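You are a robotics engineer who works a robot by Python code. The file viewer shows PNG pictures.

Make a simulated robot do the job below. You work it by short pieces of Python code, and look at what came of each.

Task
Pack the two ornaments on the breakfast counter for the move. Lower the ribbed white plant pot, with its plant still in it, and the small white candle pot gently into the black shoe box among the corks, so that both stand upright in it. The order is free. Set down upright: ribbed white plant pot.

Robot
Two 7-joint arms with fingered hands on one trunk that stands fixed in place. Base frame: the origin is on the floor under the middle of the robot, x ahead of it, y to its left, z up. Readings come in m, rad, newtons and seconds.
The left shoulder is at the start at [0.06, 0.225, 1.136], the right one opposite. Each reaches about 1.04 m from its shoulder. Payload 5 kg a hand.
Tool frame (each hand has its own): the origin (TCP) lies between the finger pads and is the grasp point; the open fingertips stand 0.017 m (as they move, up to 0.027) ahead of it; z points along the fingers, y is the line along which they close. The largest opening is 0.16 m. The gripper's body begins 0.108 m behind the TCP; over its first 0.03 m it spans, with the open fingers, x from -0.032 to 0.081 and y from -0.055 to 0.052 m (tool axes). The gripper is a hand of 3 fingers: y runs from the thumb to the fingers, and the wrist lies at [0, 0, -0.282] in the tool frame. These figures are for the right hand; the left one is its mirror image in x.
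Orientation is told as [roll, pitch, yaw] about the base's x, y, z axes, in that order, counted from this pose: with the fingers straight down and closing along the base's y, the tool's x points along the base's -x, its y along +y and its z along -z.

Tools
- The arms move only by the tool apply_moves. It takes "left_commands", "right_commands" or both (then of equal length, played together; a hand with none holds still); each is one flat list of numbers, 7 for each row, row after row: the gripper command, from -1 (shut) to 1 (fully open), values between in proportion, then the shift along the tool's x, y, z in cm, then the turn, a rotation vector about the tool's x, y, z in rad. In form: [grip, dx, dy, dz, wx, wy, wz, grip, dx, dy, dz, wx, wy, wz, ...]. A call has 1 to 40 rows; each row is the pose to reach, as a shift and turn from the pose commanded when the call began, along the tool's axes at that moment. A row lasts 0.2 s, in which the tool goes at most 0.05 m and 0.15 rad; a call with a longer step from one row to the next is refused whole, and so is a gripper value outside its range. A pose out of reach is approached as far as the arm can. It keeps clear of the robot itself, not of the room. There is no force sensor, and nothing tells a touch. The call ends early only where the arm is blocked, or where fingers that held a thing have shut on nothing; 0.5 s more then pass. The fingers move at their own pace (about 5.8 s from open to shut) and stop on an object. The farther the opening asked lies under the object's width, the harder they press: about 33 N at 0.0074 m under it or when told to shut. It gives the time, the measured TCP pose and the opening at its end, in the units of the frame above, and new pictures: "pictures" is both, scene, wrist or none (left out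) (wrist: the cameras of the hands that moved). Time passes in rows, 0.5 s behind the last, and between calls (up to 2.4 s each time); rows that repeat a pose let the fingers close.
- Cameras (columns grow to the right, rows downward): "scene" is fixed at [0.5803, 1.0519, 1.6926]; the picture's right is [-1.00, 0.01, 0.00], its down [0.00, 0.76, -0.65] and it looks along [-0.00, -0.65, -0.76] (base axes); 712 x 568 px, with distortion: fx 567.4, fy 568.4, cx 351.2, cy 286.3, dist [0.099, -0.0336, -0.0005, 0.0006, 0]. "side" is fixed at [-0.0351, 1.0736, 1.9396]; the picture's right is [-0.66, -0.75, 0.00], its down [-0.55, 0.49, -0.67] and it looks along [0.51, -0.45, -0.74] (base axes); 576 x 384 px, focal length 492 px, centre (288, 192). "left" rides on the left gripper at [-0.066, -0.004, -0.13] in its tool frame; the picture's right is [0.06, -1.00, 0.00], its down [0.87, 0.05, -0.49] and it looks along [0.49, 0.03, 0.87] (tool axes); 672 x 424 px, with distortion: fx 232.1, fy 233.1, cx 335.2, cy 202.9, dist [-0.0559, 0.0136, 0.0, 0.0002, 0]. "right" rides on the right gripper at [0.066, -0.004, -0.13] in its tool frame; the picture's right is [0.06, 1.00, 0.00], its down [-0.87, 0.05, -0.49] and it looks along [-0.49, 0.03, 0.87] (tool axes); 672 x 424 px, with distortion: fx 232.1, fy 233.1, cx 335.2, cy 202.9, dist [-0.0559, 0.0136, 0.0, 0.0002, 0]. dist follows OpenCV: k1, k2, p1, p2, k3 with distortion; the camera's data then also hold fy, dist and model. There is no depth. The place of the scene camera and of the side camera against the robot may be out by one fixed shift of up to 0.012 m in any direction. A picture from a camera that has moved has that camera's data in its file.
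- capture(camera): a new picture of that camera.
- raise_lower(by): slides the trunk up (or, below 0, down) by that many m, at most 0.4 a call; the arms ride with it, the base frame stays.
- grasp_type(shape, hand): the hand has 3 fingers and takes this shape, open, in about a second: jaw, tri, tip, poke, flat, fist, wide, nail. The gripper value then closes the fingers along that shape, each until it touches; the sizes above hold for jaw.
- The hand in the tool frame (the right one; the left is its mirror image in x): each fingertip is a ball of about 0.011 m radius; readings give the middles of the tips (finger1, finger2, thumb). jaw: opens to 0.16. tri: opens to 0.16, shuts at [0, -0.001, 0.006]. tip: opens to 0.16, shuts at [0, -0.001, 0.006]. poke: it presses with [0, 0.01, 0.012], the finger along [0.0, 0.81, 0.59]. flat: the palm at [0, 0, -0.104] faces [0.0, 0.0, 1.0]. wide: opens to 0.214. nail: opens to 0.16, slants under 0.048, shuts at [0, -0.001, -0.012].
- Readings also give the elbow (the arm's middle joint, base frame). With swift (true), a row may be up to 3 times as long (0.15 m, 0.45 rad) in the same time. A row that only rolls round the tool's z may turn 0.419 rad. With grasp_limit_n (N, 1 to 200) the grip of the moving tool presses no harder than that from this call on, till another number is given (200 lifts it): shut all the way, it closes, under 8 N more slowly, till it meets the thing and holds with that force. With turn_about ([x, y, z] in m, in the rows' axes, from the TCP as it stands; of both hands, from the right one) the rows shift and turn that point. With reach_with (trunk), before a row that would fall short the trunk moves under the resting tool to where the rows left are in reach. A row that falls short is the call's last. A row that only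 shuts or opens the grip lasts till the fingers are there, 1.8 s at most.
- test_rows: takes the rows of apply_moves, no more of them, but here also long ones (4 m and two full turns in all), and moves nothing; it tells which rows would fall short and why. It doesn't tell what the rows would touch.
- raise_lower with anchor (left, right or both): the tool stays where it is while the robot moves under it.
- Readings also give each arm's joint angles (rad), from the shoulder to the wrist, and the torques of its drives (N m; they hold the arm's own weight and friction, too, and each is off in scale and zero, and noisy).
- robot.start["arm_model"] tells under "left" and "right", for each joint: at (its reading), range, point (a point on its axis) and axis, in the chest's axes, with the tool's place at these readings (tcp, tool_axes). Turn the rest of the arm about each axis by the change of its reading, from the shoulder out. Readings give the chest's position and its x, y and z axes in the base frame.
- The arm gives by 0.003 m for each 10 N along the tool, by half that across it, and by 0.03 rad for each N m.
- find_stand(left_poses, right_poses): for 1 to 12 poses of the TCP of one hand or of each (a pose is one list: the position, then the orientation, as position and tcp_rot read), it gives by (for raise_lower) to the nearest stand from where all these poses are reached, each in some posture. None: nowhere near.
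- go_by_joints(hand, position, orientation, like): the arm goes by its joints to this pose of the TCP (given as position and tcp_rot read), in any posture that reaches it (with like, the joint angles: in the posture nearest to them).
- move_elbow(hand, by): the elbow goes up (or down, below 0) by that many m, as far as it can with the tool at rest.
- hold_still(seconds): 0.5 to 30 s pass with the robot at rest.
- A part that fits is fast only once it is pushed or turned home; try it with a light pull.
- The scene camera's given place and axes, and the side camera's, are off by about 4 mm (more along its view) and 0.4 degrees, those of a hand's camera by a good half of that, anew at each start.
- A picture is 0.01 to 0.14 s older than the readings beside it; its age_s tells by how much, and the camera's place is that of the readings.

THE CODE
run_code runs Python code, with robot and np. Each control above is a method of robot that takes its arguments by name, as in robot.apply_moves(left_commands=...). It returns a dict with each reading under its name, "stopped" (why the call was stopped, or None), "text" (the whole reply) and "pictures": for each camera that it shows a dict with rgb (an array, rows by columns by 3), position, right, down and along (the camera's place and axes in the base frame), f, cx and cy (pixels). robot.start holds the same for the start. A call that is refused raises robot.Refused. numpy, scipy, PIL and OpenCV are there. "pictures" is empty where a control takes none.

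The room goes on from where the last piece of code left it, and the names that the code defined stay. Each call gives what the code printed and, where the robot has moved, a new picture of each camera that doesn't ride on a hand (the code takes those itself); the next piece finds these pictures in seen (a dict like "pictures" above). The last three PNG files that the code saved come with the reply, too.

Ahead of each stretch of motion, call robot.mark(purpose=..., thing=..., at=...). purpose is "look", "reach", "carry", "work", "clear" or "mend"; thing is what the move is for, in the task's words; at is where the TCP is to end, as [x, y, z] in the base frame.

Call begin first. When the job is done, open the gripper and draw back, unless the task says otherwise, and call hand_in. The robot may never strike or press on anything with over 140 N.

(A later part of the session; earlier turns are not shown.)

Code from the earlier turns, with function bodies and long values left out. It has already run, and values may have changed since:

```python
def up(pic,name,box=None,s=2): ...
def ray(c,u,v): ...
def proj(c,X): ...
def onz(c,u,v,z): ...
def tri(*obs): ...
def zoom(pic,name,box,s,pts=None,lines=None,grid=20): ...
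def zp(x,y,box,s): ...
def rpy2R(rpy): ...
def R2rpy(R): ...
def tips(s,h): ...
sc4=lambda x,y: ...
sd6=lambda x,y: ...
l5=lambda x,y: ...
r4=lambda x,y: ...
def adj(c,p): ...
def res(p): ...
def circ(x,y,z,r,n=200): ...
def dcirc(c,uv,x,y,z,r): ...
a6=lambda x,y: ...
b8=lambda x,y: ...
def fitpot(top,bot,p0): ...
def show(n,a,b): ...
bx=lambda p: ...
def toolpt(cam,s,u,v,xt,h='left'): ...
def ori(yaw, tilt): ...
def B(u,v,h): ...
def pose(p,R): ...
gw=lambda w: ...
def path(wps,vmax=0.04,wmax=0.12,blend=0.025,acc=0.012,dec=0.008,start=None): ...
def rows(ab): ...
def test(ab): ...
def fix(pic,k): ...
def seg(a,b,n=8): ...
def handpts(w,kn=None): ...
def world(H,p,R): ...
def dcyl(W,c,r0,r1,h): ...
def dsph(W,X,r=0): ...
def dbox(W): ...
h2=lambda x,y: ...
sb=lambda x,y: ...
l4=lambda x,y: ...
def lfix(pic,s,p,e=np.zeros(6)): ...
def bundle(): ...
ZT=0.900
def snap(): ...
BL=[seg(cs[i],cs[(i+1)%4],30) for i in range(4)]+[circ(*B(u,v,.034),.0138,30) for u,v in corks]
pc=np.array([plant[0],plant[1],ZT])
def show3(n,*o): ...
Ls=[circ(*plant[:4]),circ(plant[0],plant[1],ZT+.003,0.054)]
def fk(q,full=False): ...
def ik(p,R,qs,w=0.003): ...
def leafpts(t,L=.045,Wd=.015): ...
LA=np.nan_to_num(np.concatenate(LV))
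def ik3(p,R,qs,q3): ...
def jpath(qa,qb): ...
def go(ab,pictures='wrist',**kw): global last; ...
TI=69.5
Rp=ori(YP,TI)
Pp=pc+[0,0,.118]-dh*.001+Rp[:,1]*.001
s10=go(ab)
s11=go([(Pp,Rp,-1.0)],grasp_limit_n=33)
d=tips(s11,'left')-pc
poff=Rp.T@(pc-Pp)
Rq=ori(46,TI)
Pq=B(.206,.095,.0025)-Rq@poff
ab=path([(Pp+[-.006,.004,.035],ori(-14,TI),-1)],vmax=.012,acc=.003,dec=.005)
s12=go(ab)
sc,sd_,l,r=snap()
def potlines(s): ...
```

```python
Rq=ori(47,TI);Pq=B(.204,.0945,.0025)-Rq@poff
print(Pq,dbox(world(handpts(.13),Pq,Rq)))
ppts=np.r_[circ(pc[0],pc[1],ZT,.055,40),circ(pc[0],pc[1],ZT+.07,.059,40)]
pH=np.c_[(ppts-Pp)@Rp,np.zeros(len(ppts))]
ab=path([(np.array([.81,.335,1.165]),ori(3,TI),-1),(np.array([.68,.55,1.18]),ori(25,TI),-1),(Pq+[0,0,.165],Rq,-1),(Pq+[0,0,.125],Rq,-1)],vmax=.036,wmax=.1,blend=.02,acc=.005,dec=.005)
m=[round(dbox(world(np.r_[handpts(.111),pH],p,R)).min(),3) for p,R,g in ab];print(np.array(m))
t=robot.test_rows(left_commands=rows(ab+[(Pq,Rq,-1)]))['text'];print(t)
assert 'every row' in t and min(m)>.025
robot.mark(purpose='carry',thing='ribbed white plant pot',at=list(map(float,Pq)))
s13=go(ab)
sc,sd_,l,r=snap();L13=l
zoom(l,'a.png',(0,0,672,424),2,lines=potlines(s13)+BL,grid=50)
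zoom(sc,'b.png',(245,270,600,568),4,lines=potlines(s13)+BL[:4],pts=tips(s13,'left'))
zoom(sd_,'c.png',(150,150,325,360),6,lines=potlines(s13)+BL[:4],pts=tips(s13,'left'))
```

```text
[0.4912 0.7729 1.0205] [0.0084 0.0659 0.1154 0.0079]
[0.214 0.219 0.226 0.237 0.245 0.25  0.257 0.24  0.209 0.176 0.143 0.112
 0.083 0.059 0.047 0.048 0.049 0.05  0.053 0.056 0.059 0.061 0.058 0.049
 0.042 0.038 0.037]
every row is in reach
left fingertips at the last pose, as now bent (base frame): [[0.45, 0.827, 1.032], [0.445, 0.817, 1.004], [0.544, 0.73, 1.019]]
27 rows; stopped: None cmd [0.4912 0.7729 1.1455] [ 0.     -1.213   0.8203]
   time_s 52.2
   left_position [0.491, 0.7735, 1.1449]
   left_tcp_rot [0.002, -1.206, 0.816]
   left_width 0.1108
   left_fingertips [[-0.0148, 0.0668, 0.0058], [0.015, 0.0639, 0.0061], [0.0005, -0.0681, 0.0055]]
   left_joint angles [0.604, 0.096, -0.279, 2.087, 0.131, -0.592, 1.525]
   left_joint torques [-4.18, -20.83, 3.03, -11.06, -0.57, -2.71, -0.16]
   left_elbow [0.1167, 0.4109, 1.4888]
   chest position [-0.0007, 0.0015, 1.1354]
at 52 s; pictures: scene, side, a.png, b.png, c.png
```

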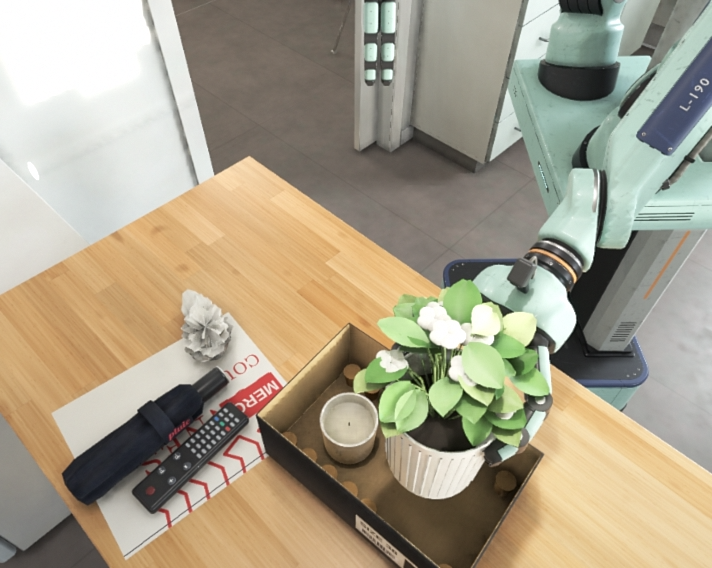

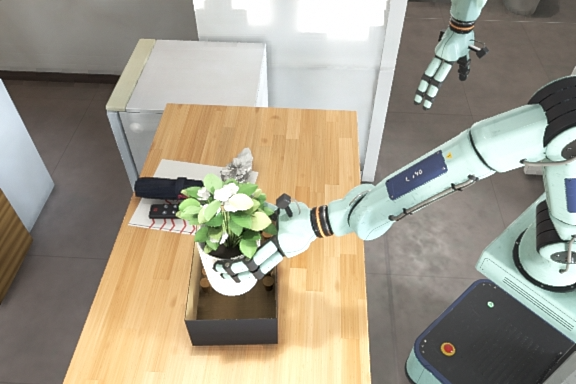

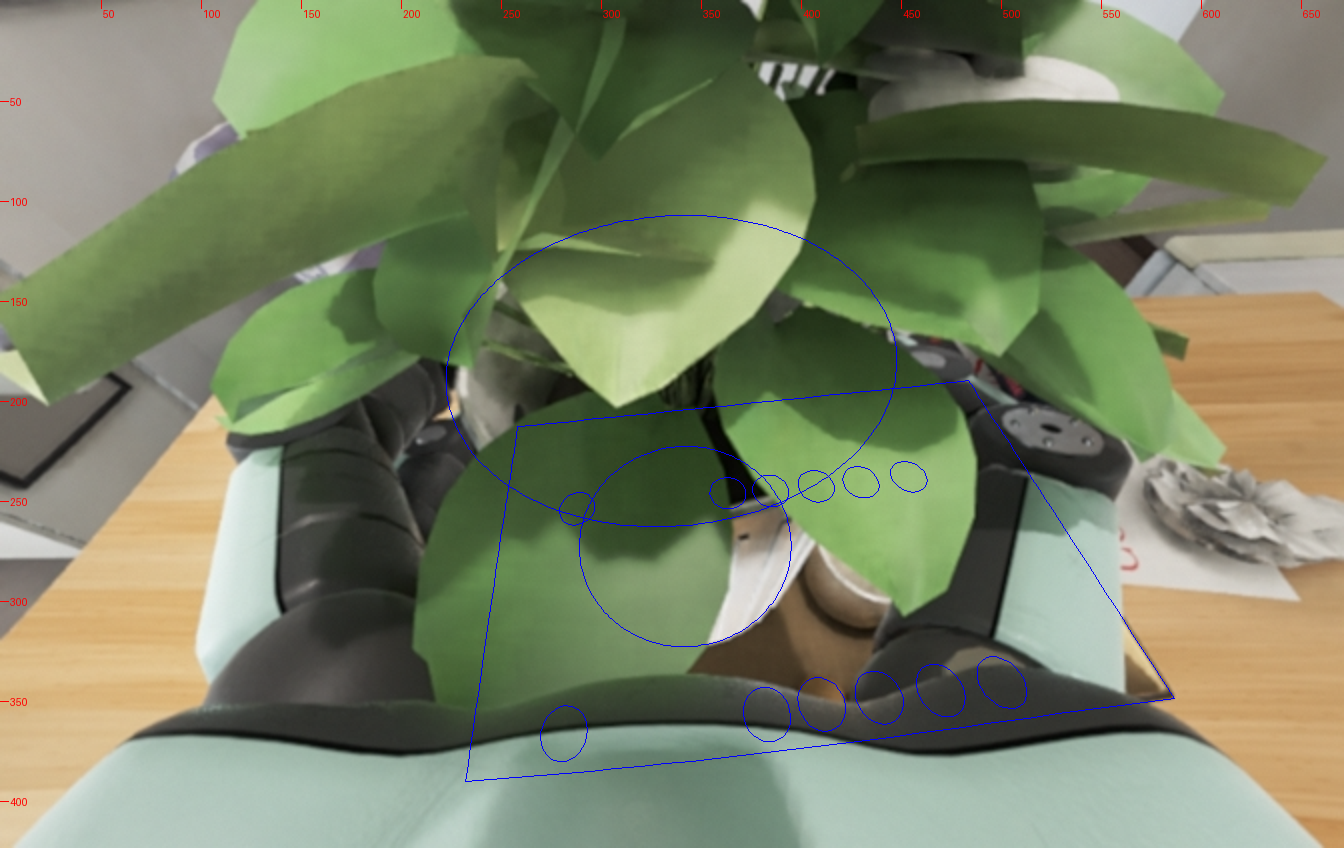

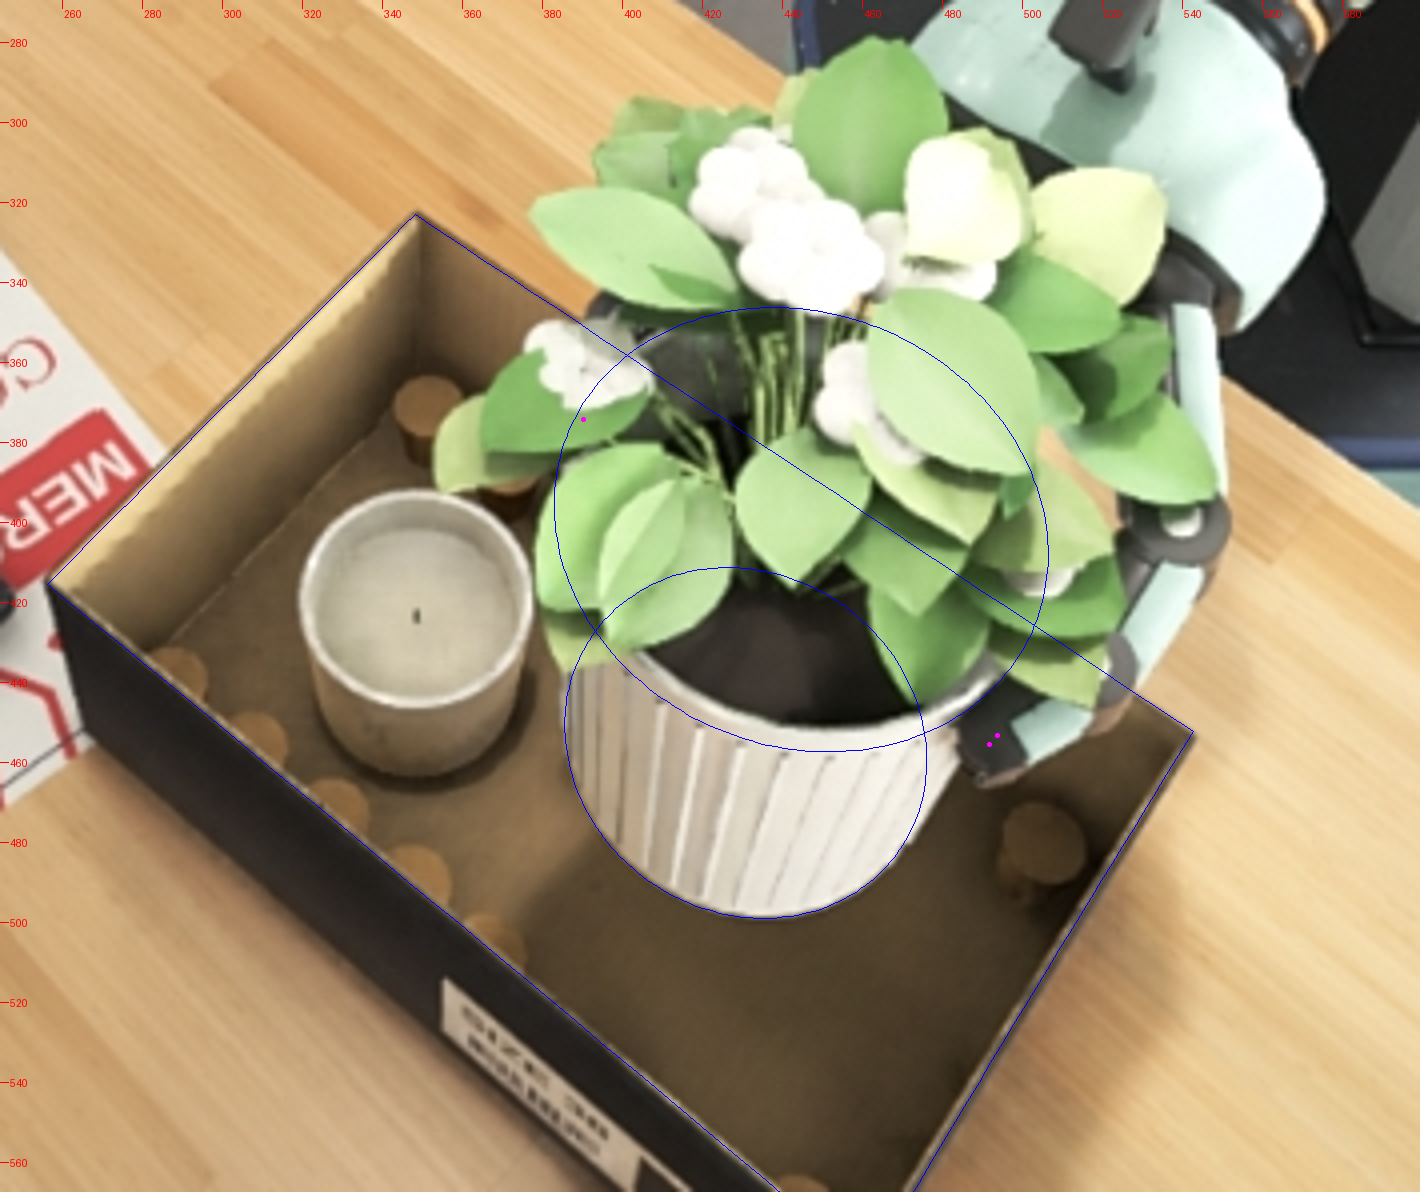

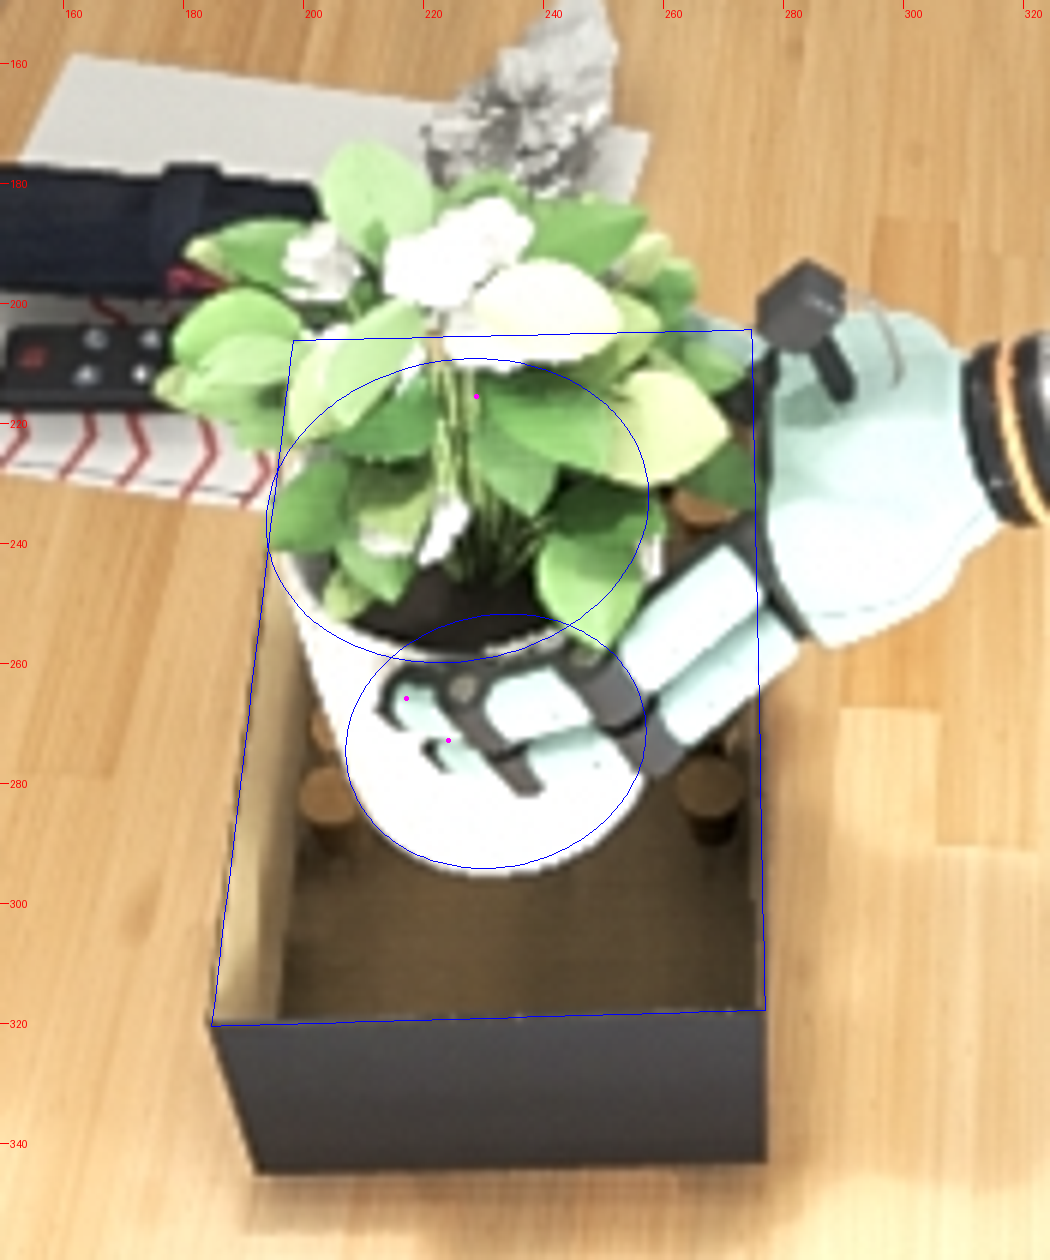

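```python
ab=path([(Pq,Rq,-1)],vmax=.016,acc=.005,dec=.0009)
print(np.round([a[0][2]-Pq[2] for a in ab],4))
s14=go(ab)
sc,sd_,l,r=snap();L14=l
zoom(l,'a.png',(0,0,672,424),2,lines=potlines(s14),grid=50)
zoom(sc,'b.png',(245,270,600,568),4,lines=BL[:4],pts=tips(s14,'left'))
zoom(sd_,'c.png',(150,150,325,360),6,lines=BL[:4],pts=tips(s14,'left'))
```

```text
[0.1219 0.114  0.1016 0.0888 0.0768 0.0657 0.0555 0.0461 0.0376 0.03
 0.0232 0.0173 0.0123 0.0081 0.0048 0.0023 0.0008 0.    ]
18 rows; stopped: None cmd [0.4912 0.7729 1.0205] [ 0.     -1.213   0.8203]
   time_s 55.9
   left_position [0.4909, 0.7725, 1.0215]
   left_tcp_rot [0.004, -1.206, 0.814]
   left_width 0.1108
   left_fingertips [[-0.0148, 0.0668, 0.0058], [0.015, 0.0639, 0.0061], [0.0005, -0.0681, 0.0055]]
   left_joint angles [0.672, 0.365, -0.305, 2.133, 0.129, -0.963, 1.773]
   left_joint torques [-4.63, -22.69, 1.85, -7.56, -0.3, -2.34, -0.11]
   left_elbow [0.1929, 0.4594, 1.4369]
   chest position [-0.0007, 0.0014, 1.1358]
at 56 s; pictures: scene, side, a.png, b.png, c.png
```

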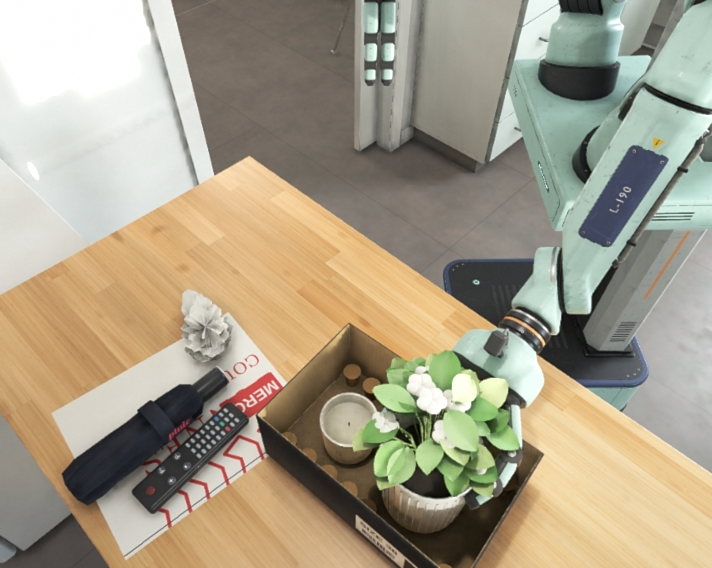

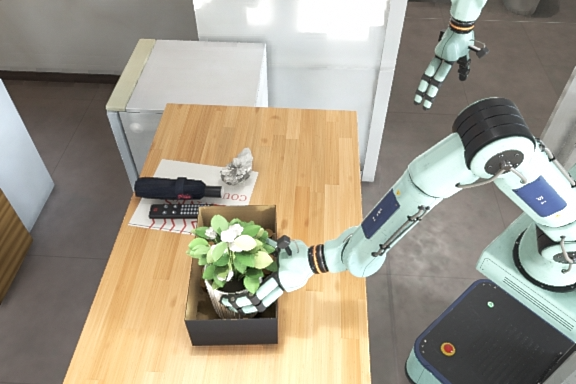

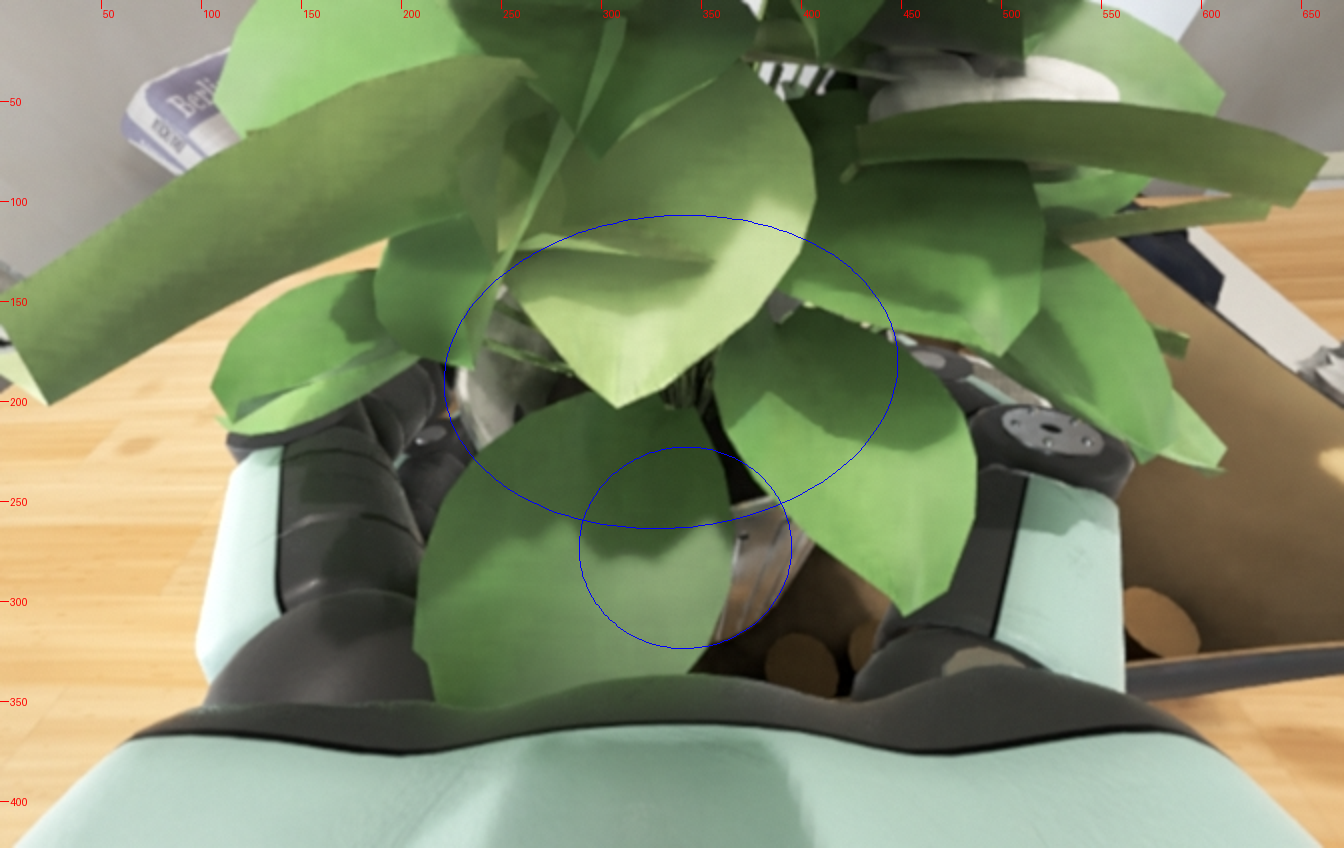

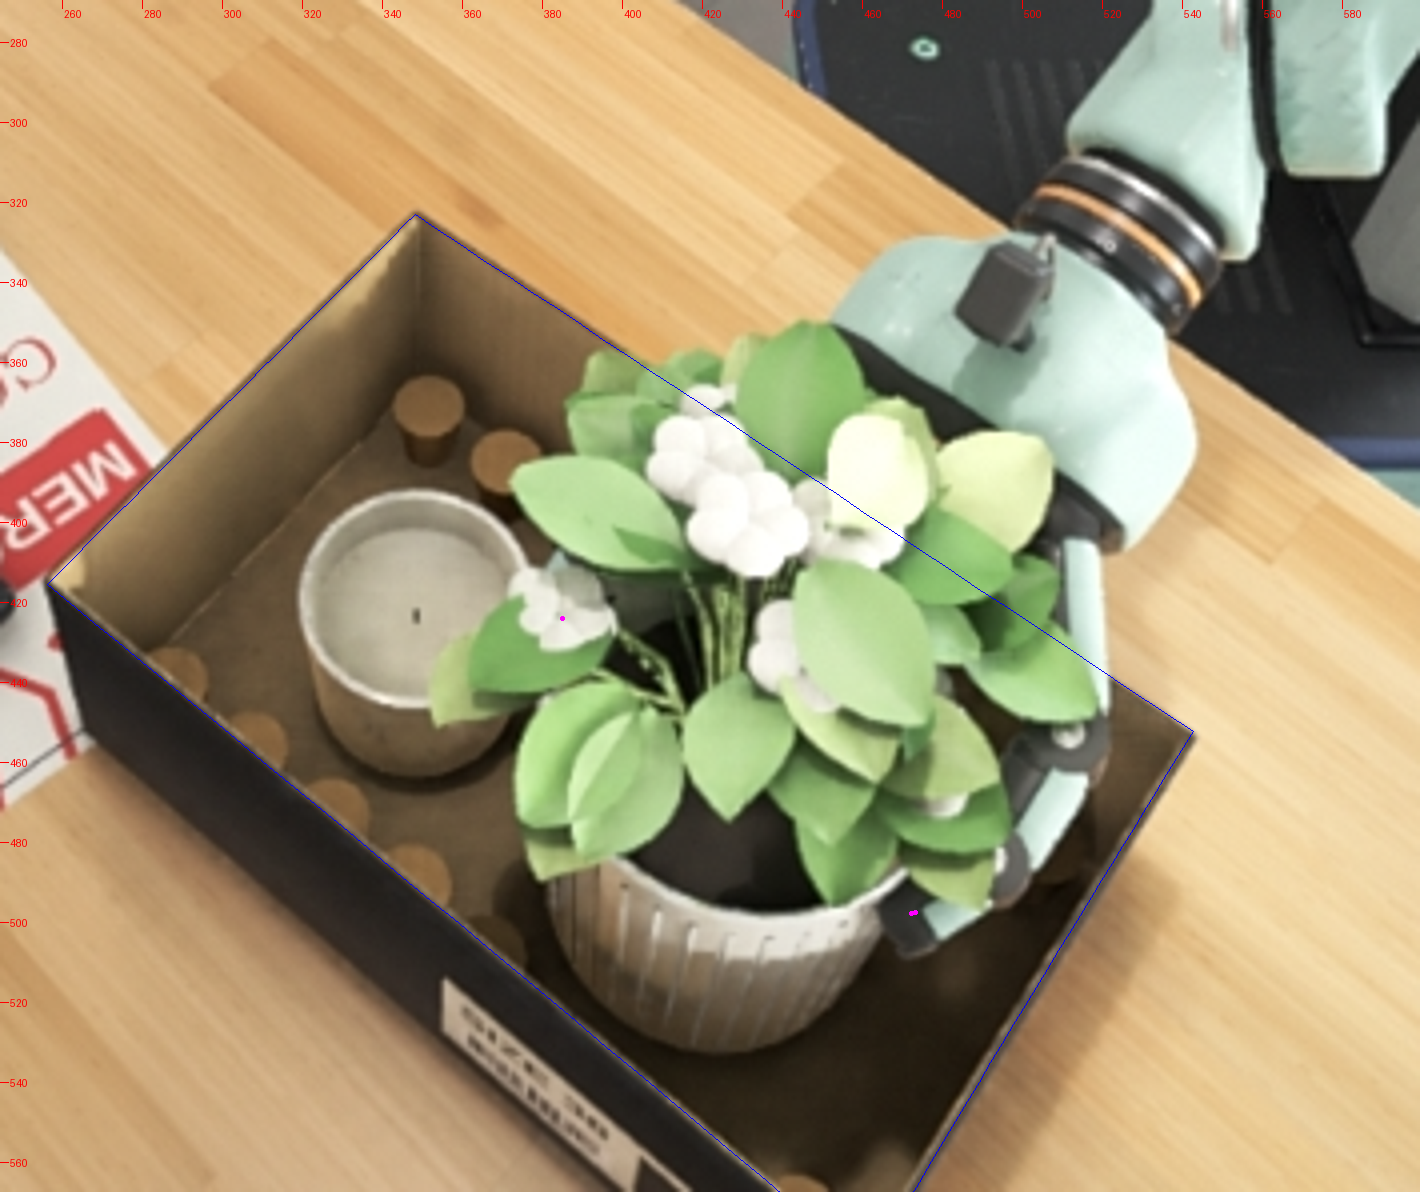

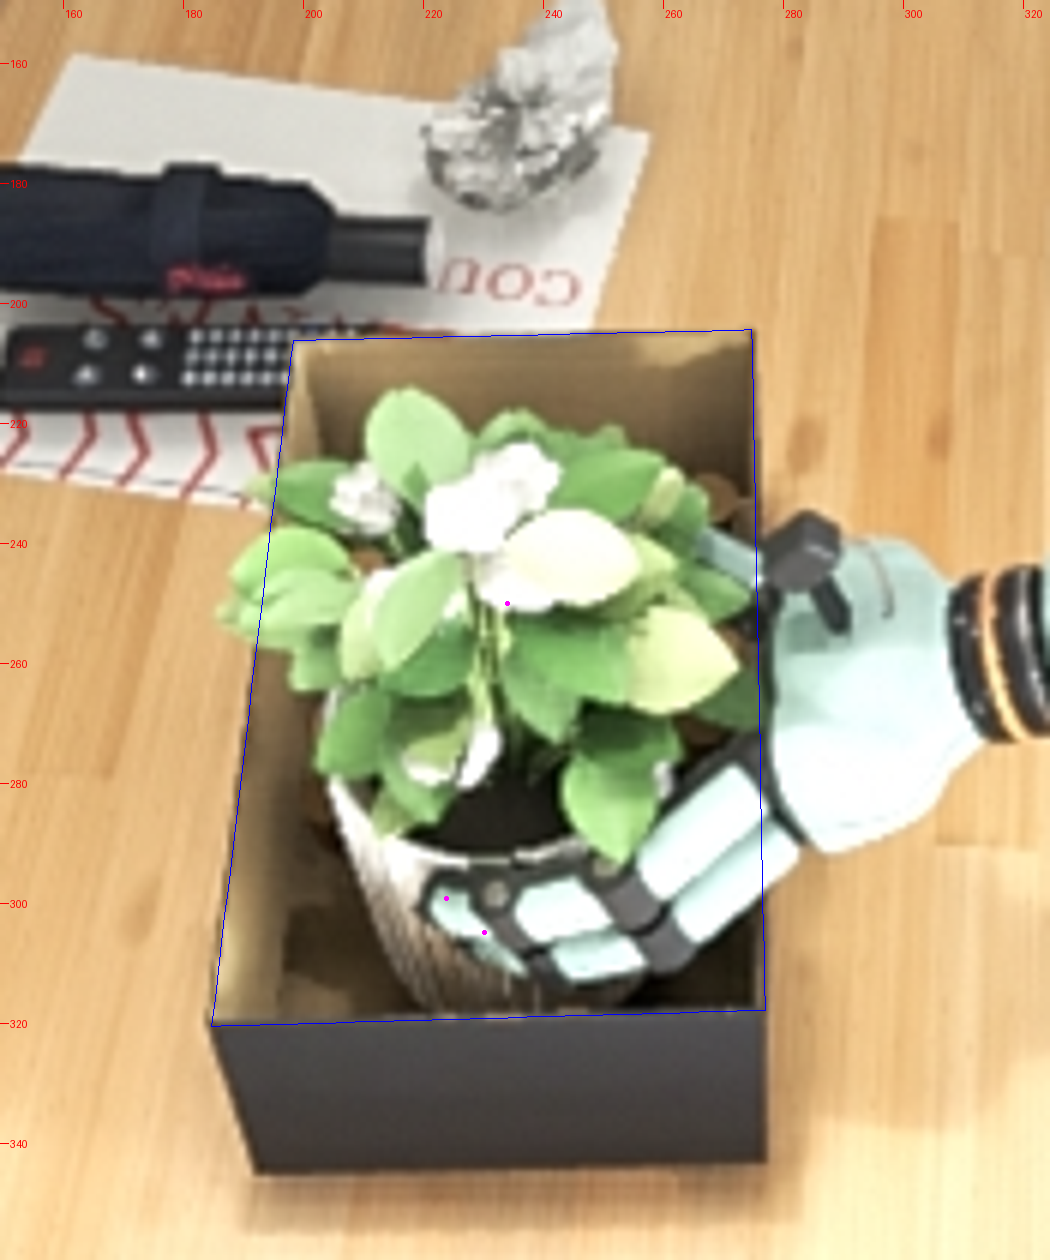

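```python
Pq1=Pq-[0,0,.0015]
s15=go([(Pq-[0,0,.0008],Rq,-1),(Pq1,Rq,-1)],pictures='none')
gq=gw(.134);dq=np.r_[Rq[:2,2]/np.linalg.norm(Rq[:2,2]),0]
pot_now=Pq1+Rq@poff;LAq=((LA-Pp)@Rp)@Rq.T+Pq1
Pe=Pq1-dq*.16+[0,0,.085];Re=ori(47,58)
abx=path([(Pq1-dq*.06+[0,0,.021],Rq,gq),(Pq1-dq*.11+[0,0,.042],Rq,gw(.15)),(Pe,Re,1)],vmax=.02,acc=.004,dec=.006,blend=.01,start=(Pq1,Rq,gq))
for p,R,g in [(Pq1,Rq,gq)]+abx:
    W=world(handpts((g+1)*.08),p,R)
    print(p,'pot %.3f leaves %.3f'%(dcyl(W,pot_now,.053,.060,.14),dsph(W,LAq)),dbox(W))
test(abx)
```

```text
2 rows; stopped: None cmd [0.4912 0.7729 1.019 ] [ 0.     -1.213   0.8203]
   time_s 56.5
   left_position [0.4908, 0.7725, 1.0213]
   left_tcp_rot [0.004, -1.208, 0.814]
   left_width 0.1107
   left_fingertips [[-0.0148, 0.0668, 0.0058], [0.015, 0.0639, 0.0061], [0.0005, -0.0681, 0.0055]]
   left_joint angles [0.674, 0.367, -0.305, 2.131, 0.127, -0.965, 1.775]
   left_joint torques [-3.85, -19.43, 1.22, -5.67, -0.35, -1.05, -0.16]
   left_elbow [0.1929, 0.4594, 1.4369]
   chest position [-0.0009, 0.001, 1.1359]
[0.4912 0.7729 1.019 ] pot 0.006 leaves -0.005 [0.0071 0.0655 0.1134 0.0068]
[0.4897 0.7713 1.0198] pot 0.006 leaves -0.003 [0.007  0.0678 0.1135 0.0067]
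[0.4859 0.7673 1.0217] pot 0.006 leaves 0.001 [0.007  0.0736 0.1139 0.0063]
[0.4799 0.7609 1.0248] pot 0.007 leaves 0.005 [0.0069 0.0828 0.1146 0.0059]
[0.4717 0.7521 1.029 ] pot 0.010 leaves 0.006 [0.0071 0.0955 0.1157 0.0062]
[0.4612 0.7408 1.0344] pot 0.015 leaves 0.007 [0.0072 0.1117 0.1172 0.0067]
[0.4493 0.7281 1.0408] pot 0.024 leaves 0.008 [0.0081 0.1302 0.119  0.0077]
[0.4375 0.7154 1.0478] pot 0.038 leaves 0.010 [0.0099 0.1486 0.1189 0.0095]
[0.4258 0.7028 1.0551] pot 0.053 leaves 0.015 [0.0125 0.1669 0.1191 0.0141]
[0.4147 0.6909 1.0639] pot 0.068 leaves 0.028 [0.0234 0.1847 0.1216 0.0238]
[0.4048 0.6803 1.0754] pot 0.084 leaves 0.042 [0.0405 0.2013 0.1281 0.0406]
[0.3953 0.6702 1.0872] pot 0.100 leaves 0.058 [0.0586 0.2175 0.1365 0.0586]
[0.3882 0.6625 1.0962] pot 0.112 leaves 0.071 [0.0725 0.2299 0.1441 0.0725]
[0.3838 0.6578 1.1018] pot 0.120 leaves 0.078 [0.0812 0.2376 0.1491 0.0812]
[0.3821 0.6559 1.104 ] pot 0.123 leaves 0.081 [0.0846 0.2406 0.1512 0.0846]
every row is in reach
left fingertips at the last pose, as now bent (base frame): [[0.342, 0.711, 1.114], [0.333, 0.698, 1.088], [0.435, 0.613, 1.101]]
at 56 s; pictures: scene, side
```

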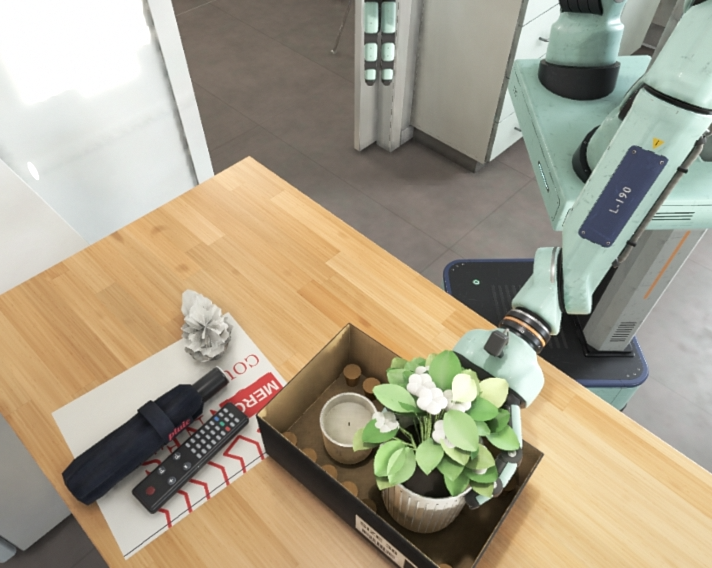

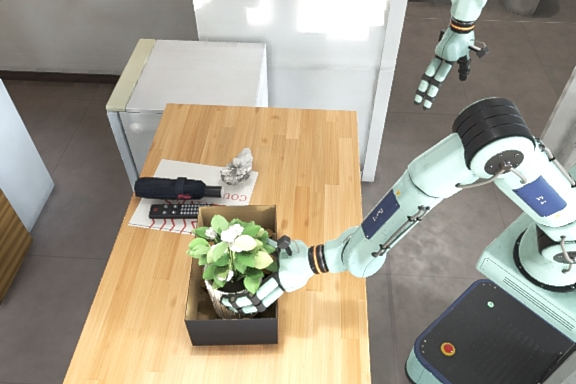

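```python
robot.mark(purpose='clear',thing='ribbed white plant pot',at=list(map(float,Pe)))
ab=[(Pq1,Rq,gq)]+[(p+[0,0,.001],R,g) for p,R,g in abx]
s16=go(ab)
sc,sd_,l,r=snap();L16=l
pn=pot_now.copy();pn[2]=ZT+.003
PL=[circ(pn[0],pn[1],pn[2]+.003,.054),circ(pn[0],pn[1],pn[2]+.14,.061)]
zoom(l,'a.png',(0,0,672,424),2,lines=PL+BL,grid=50)
zoom(sc,'b.png',(245,270,600,568),4,lines=PL+BL)
zoom(sd_,'c.png',(150,150,345,360),6,lines=PL+BL)
```

```text
15 rows; stopped: None cmd [0.3821 0.6559 1.105 ] [-0.     -1.0123  0.8203]
   time_s 61.5
   left_position [0.3806, 0.6557, 1.1049]
   left_tcp_rot [-0.003, -1.016, 0.817]
   left_width 0.1583
   left_fingertips [[-0.0149, 0.0898, 0.006], [0.0149, 0.0898, 0.0066], [-0.0005, -0.092, 0.0051]]
   left_joint angles [0.635, -0.194, -0.239, 2.475, 0.265, -0.504, 1.299]
   left_joint torques [-1.43, -9.85, 2.66, -7.5, -0.59, -1.37, -0.11]
   left_elbow [0.0246, 0.3486, 1.5177]
   chest position [-0.0009, 0.0011, 1.1358]
at 62 s; pictures: scene, side, a.png, b.png, c.png
```

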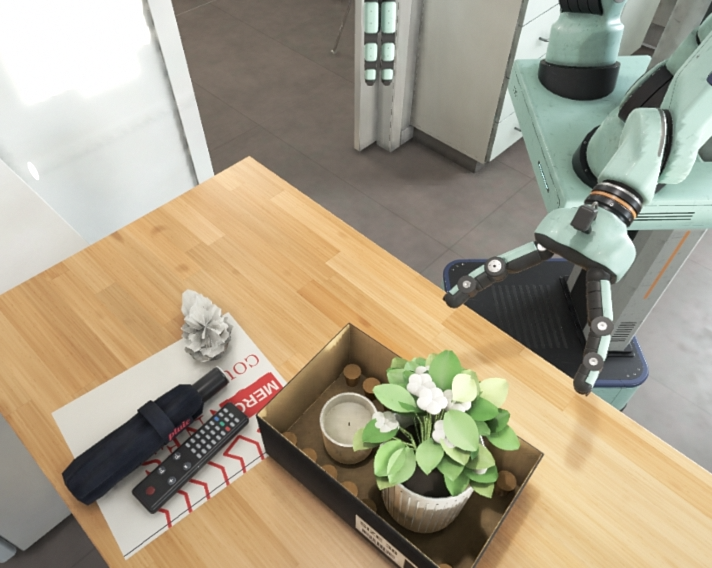

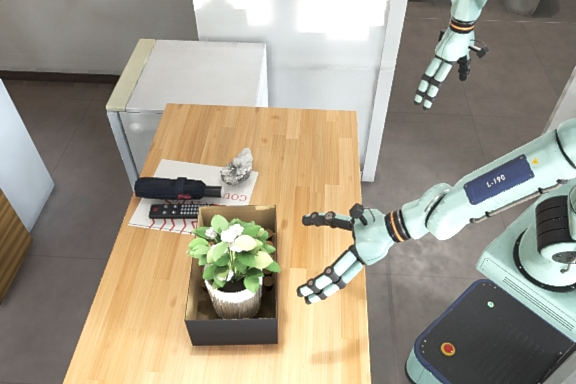

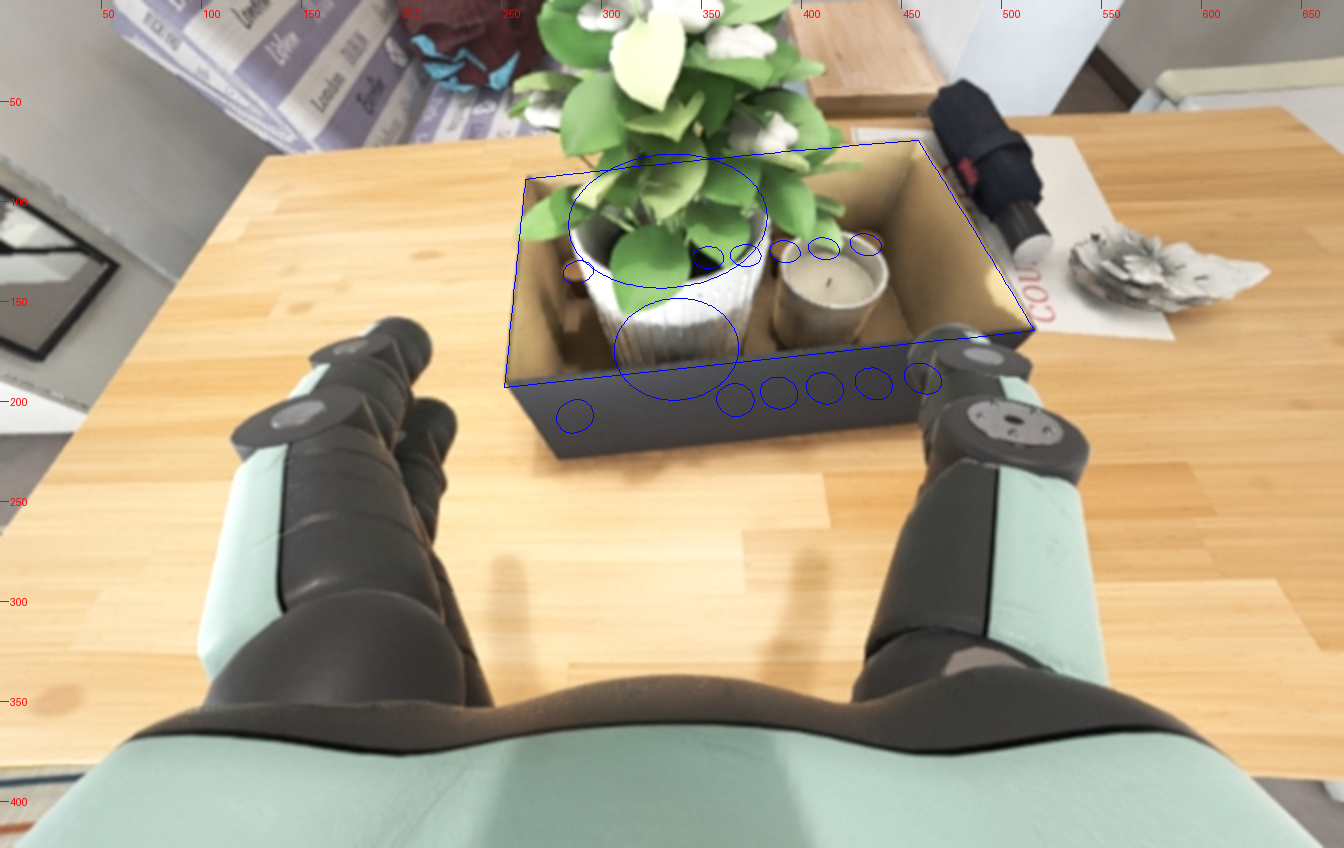

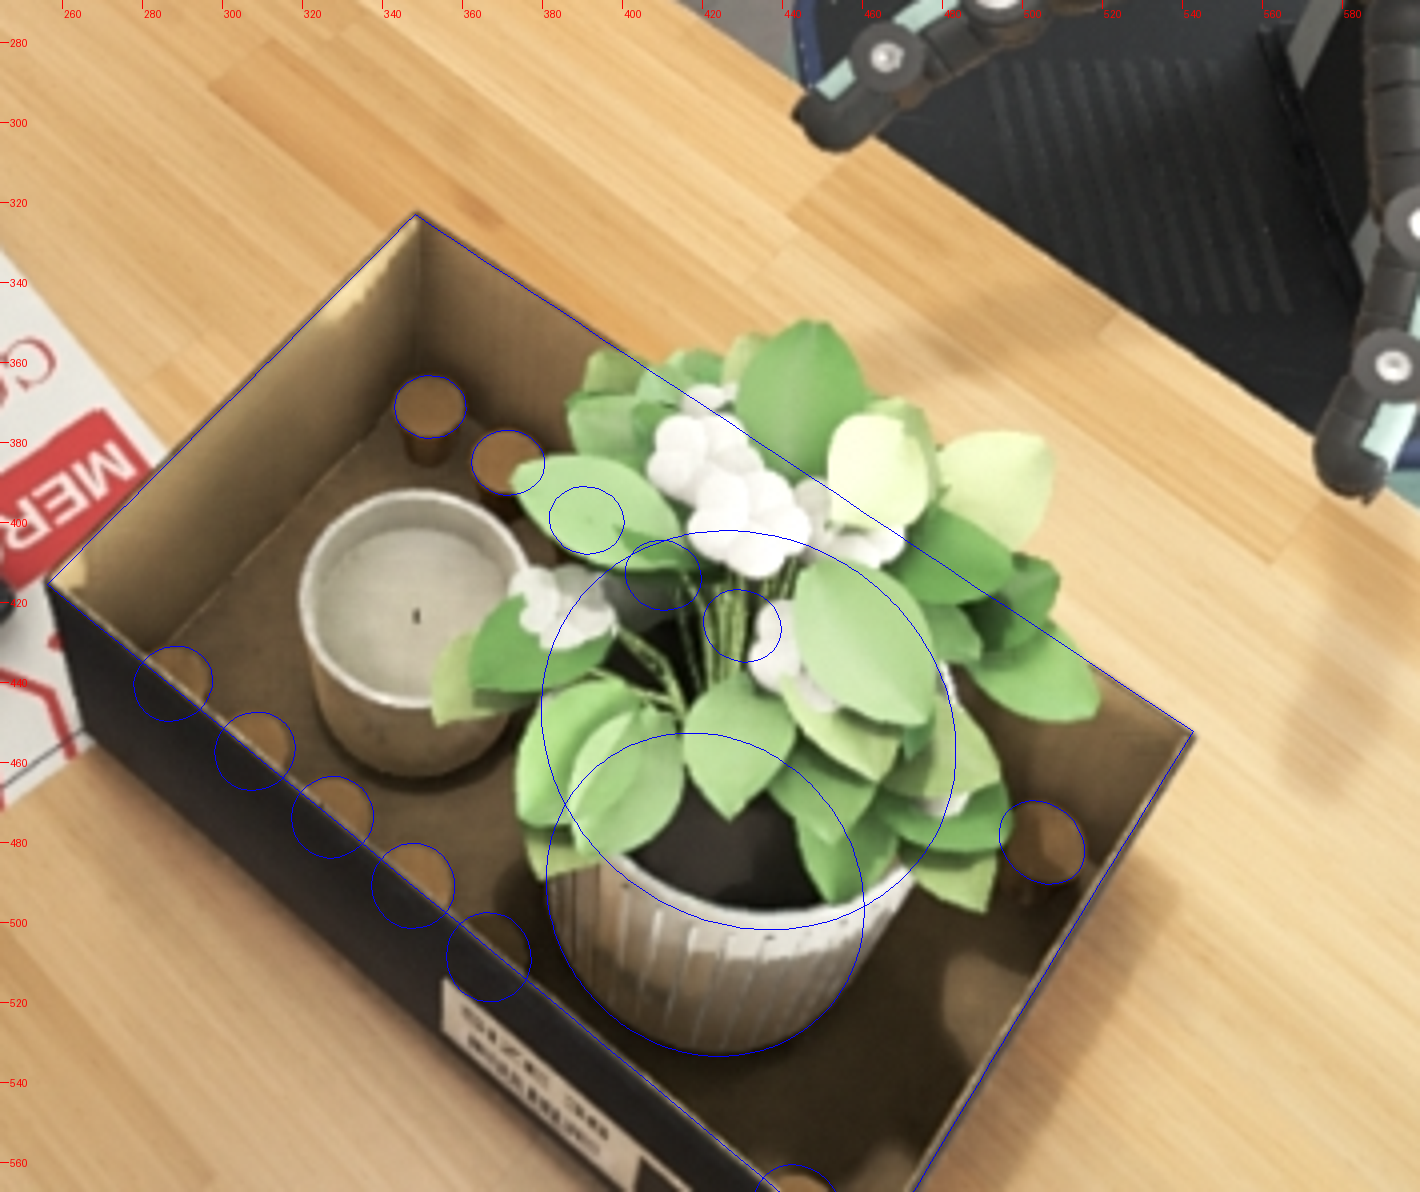

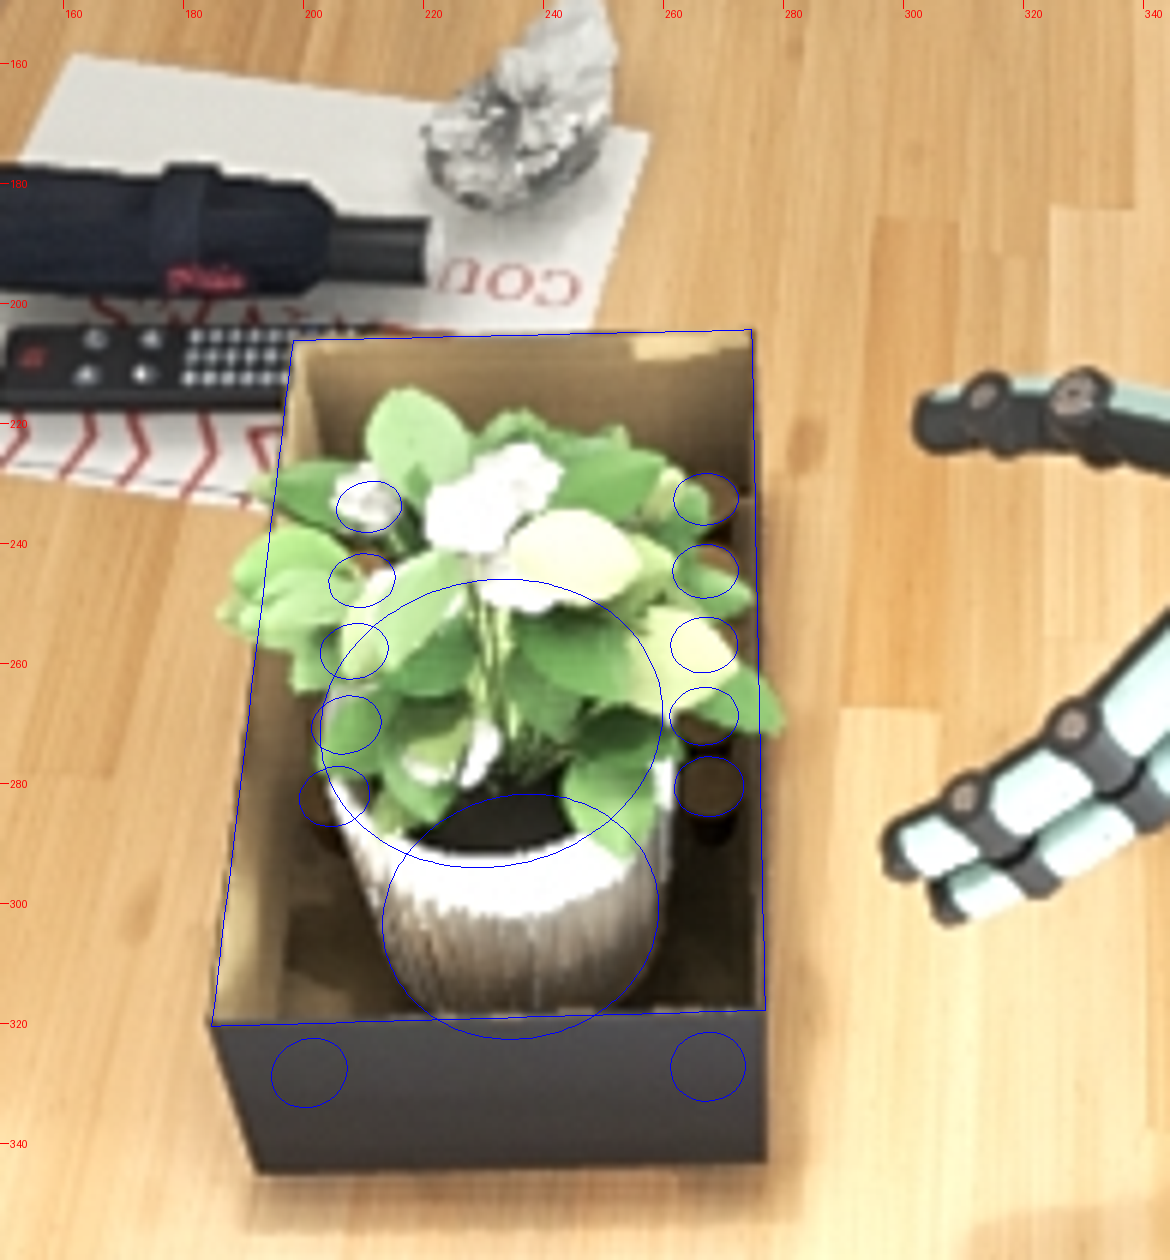

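Request:
hand_in()

```text
Handed in.
```

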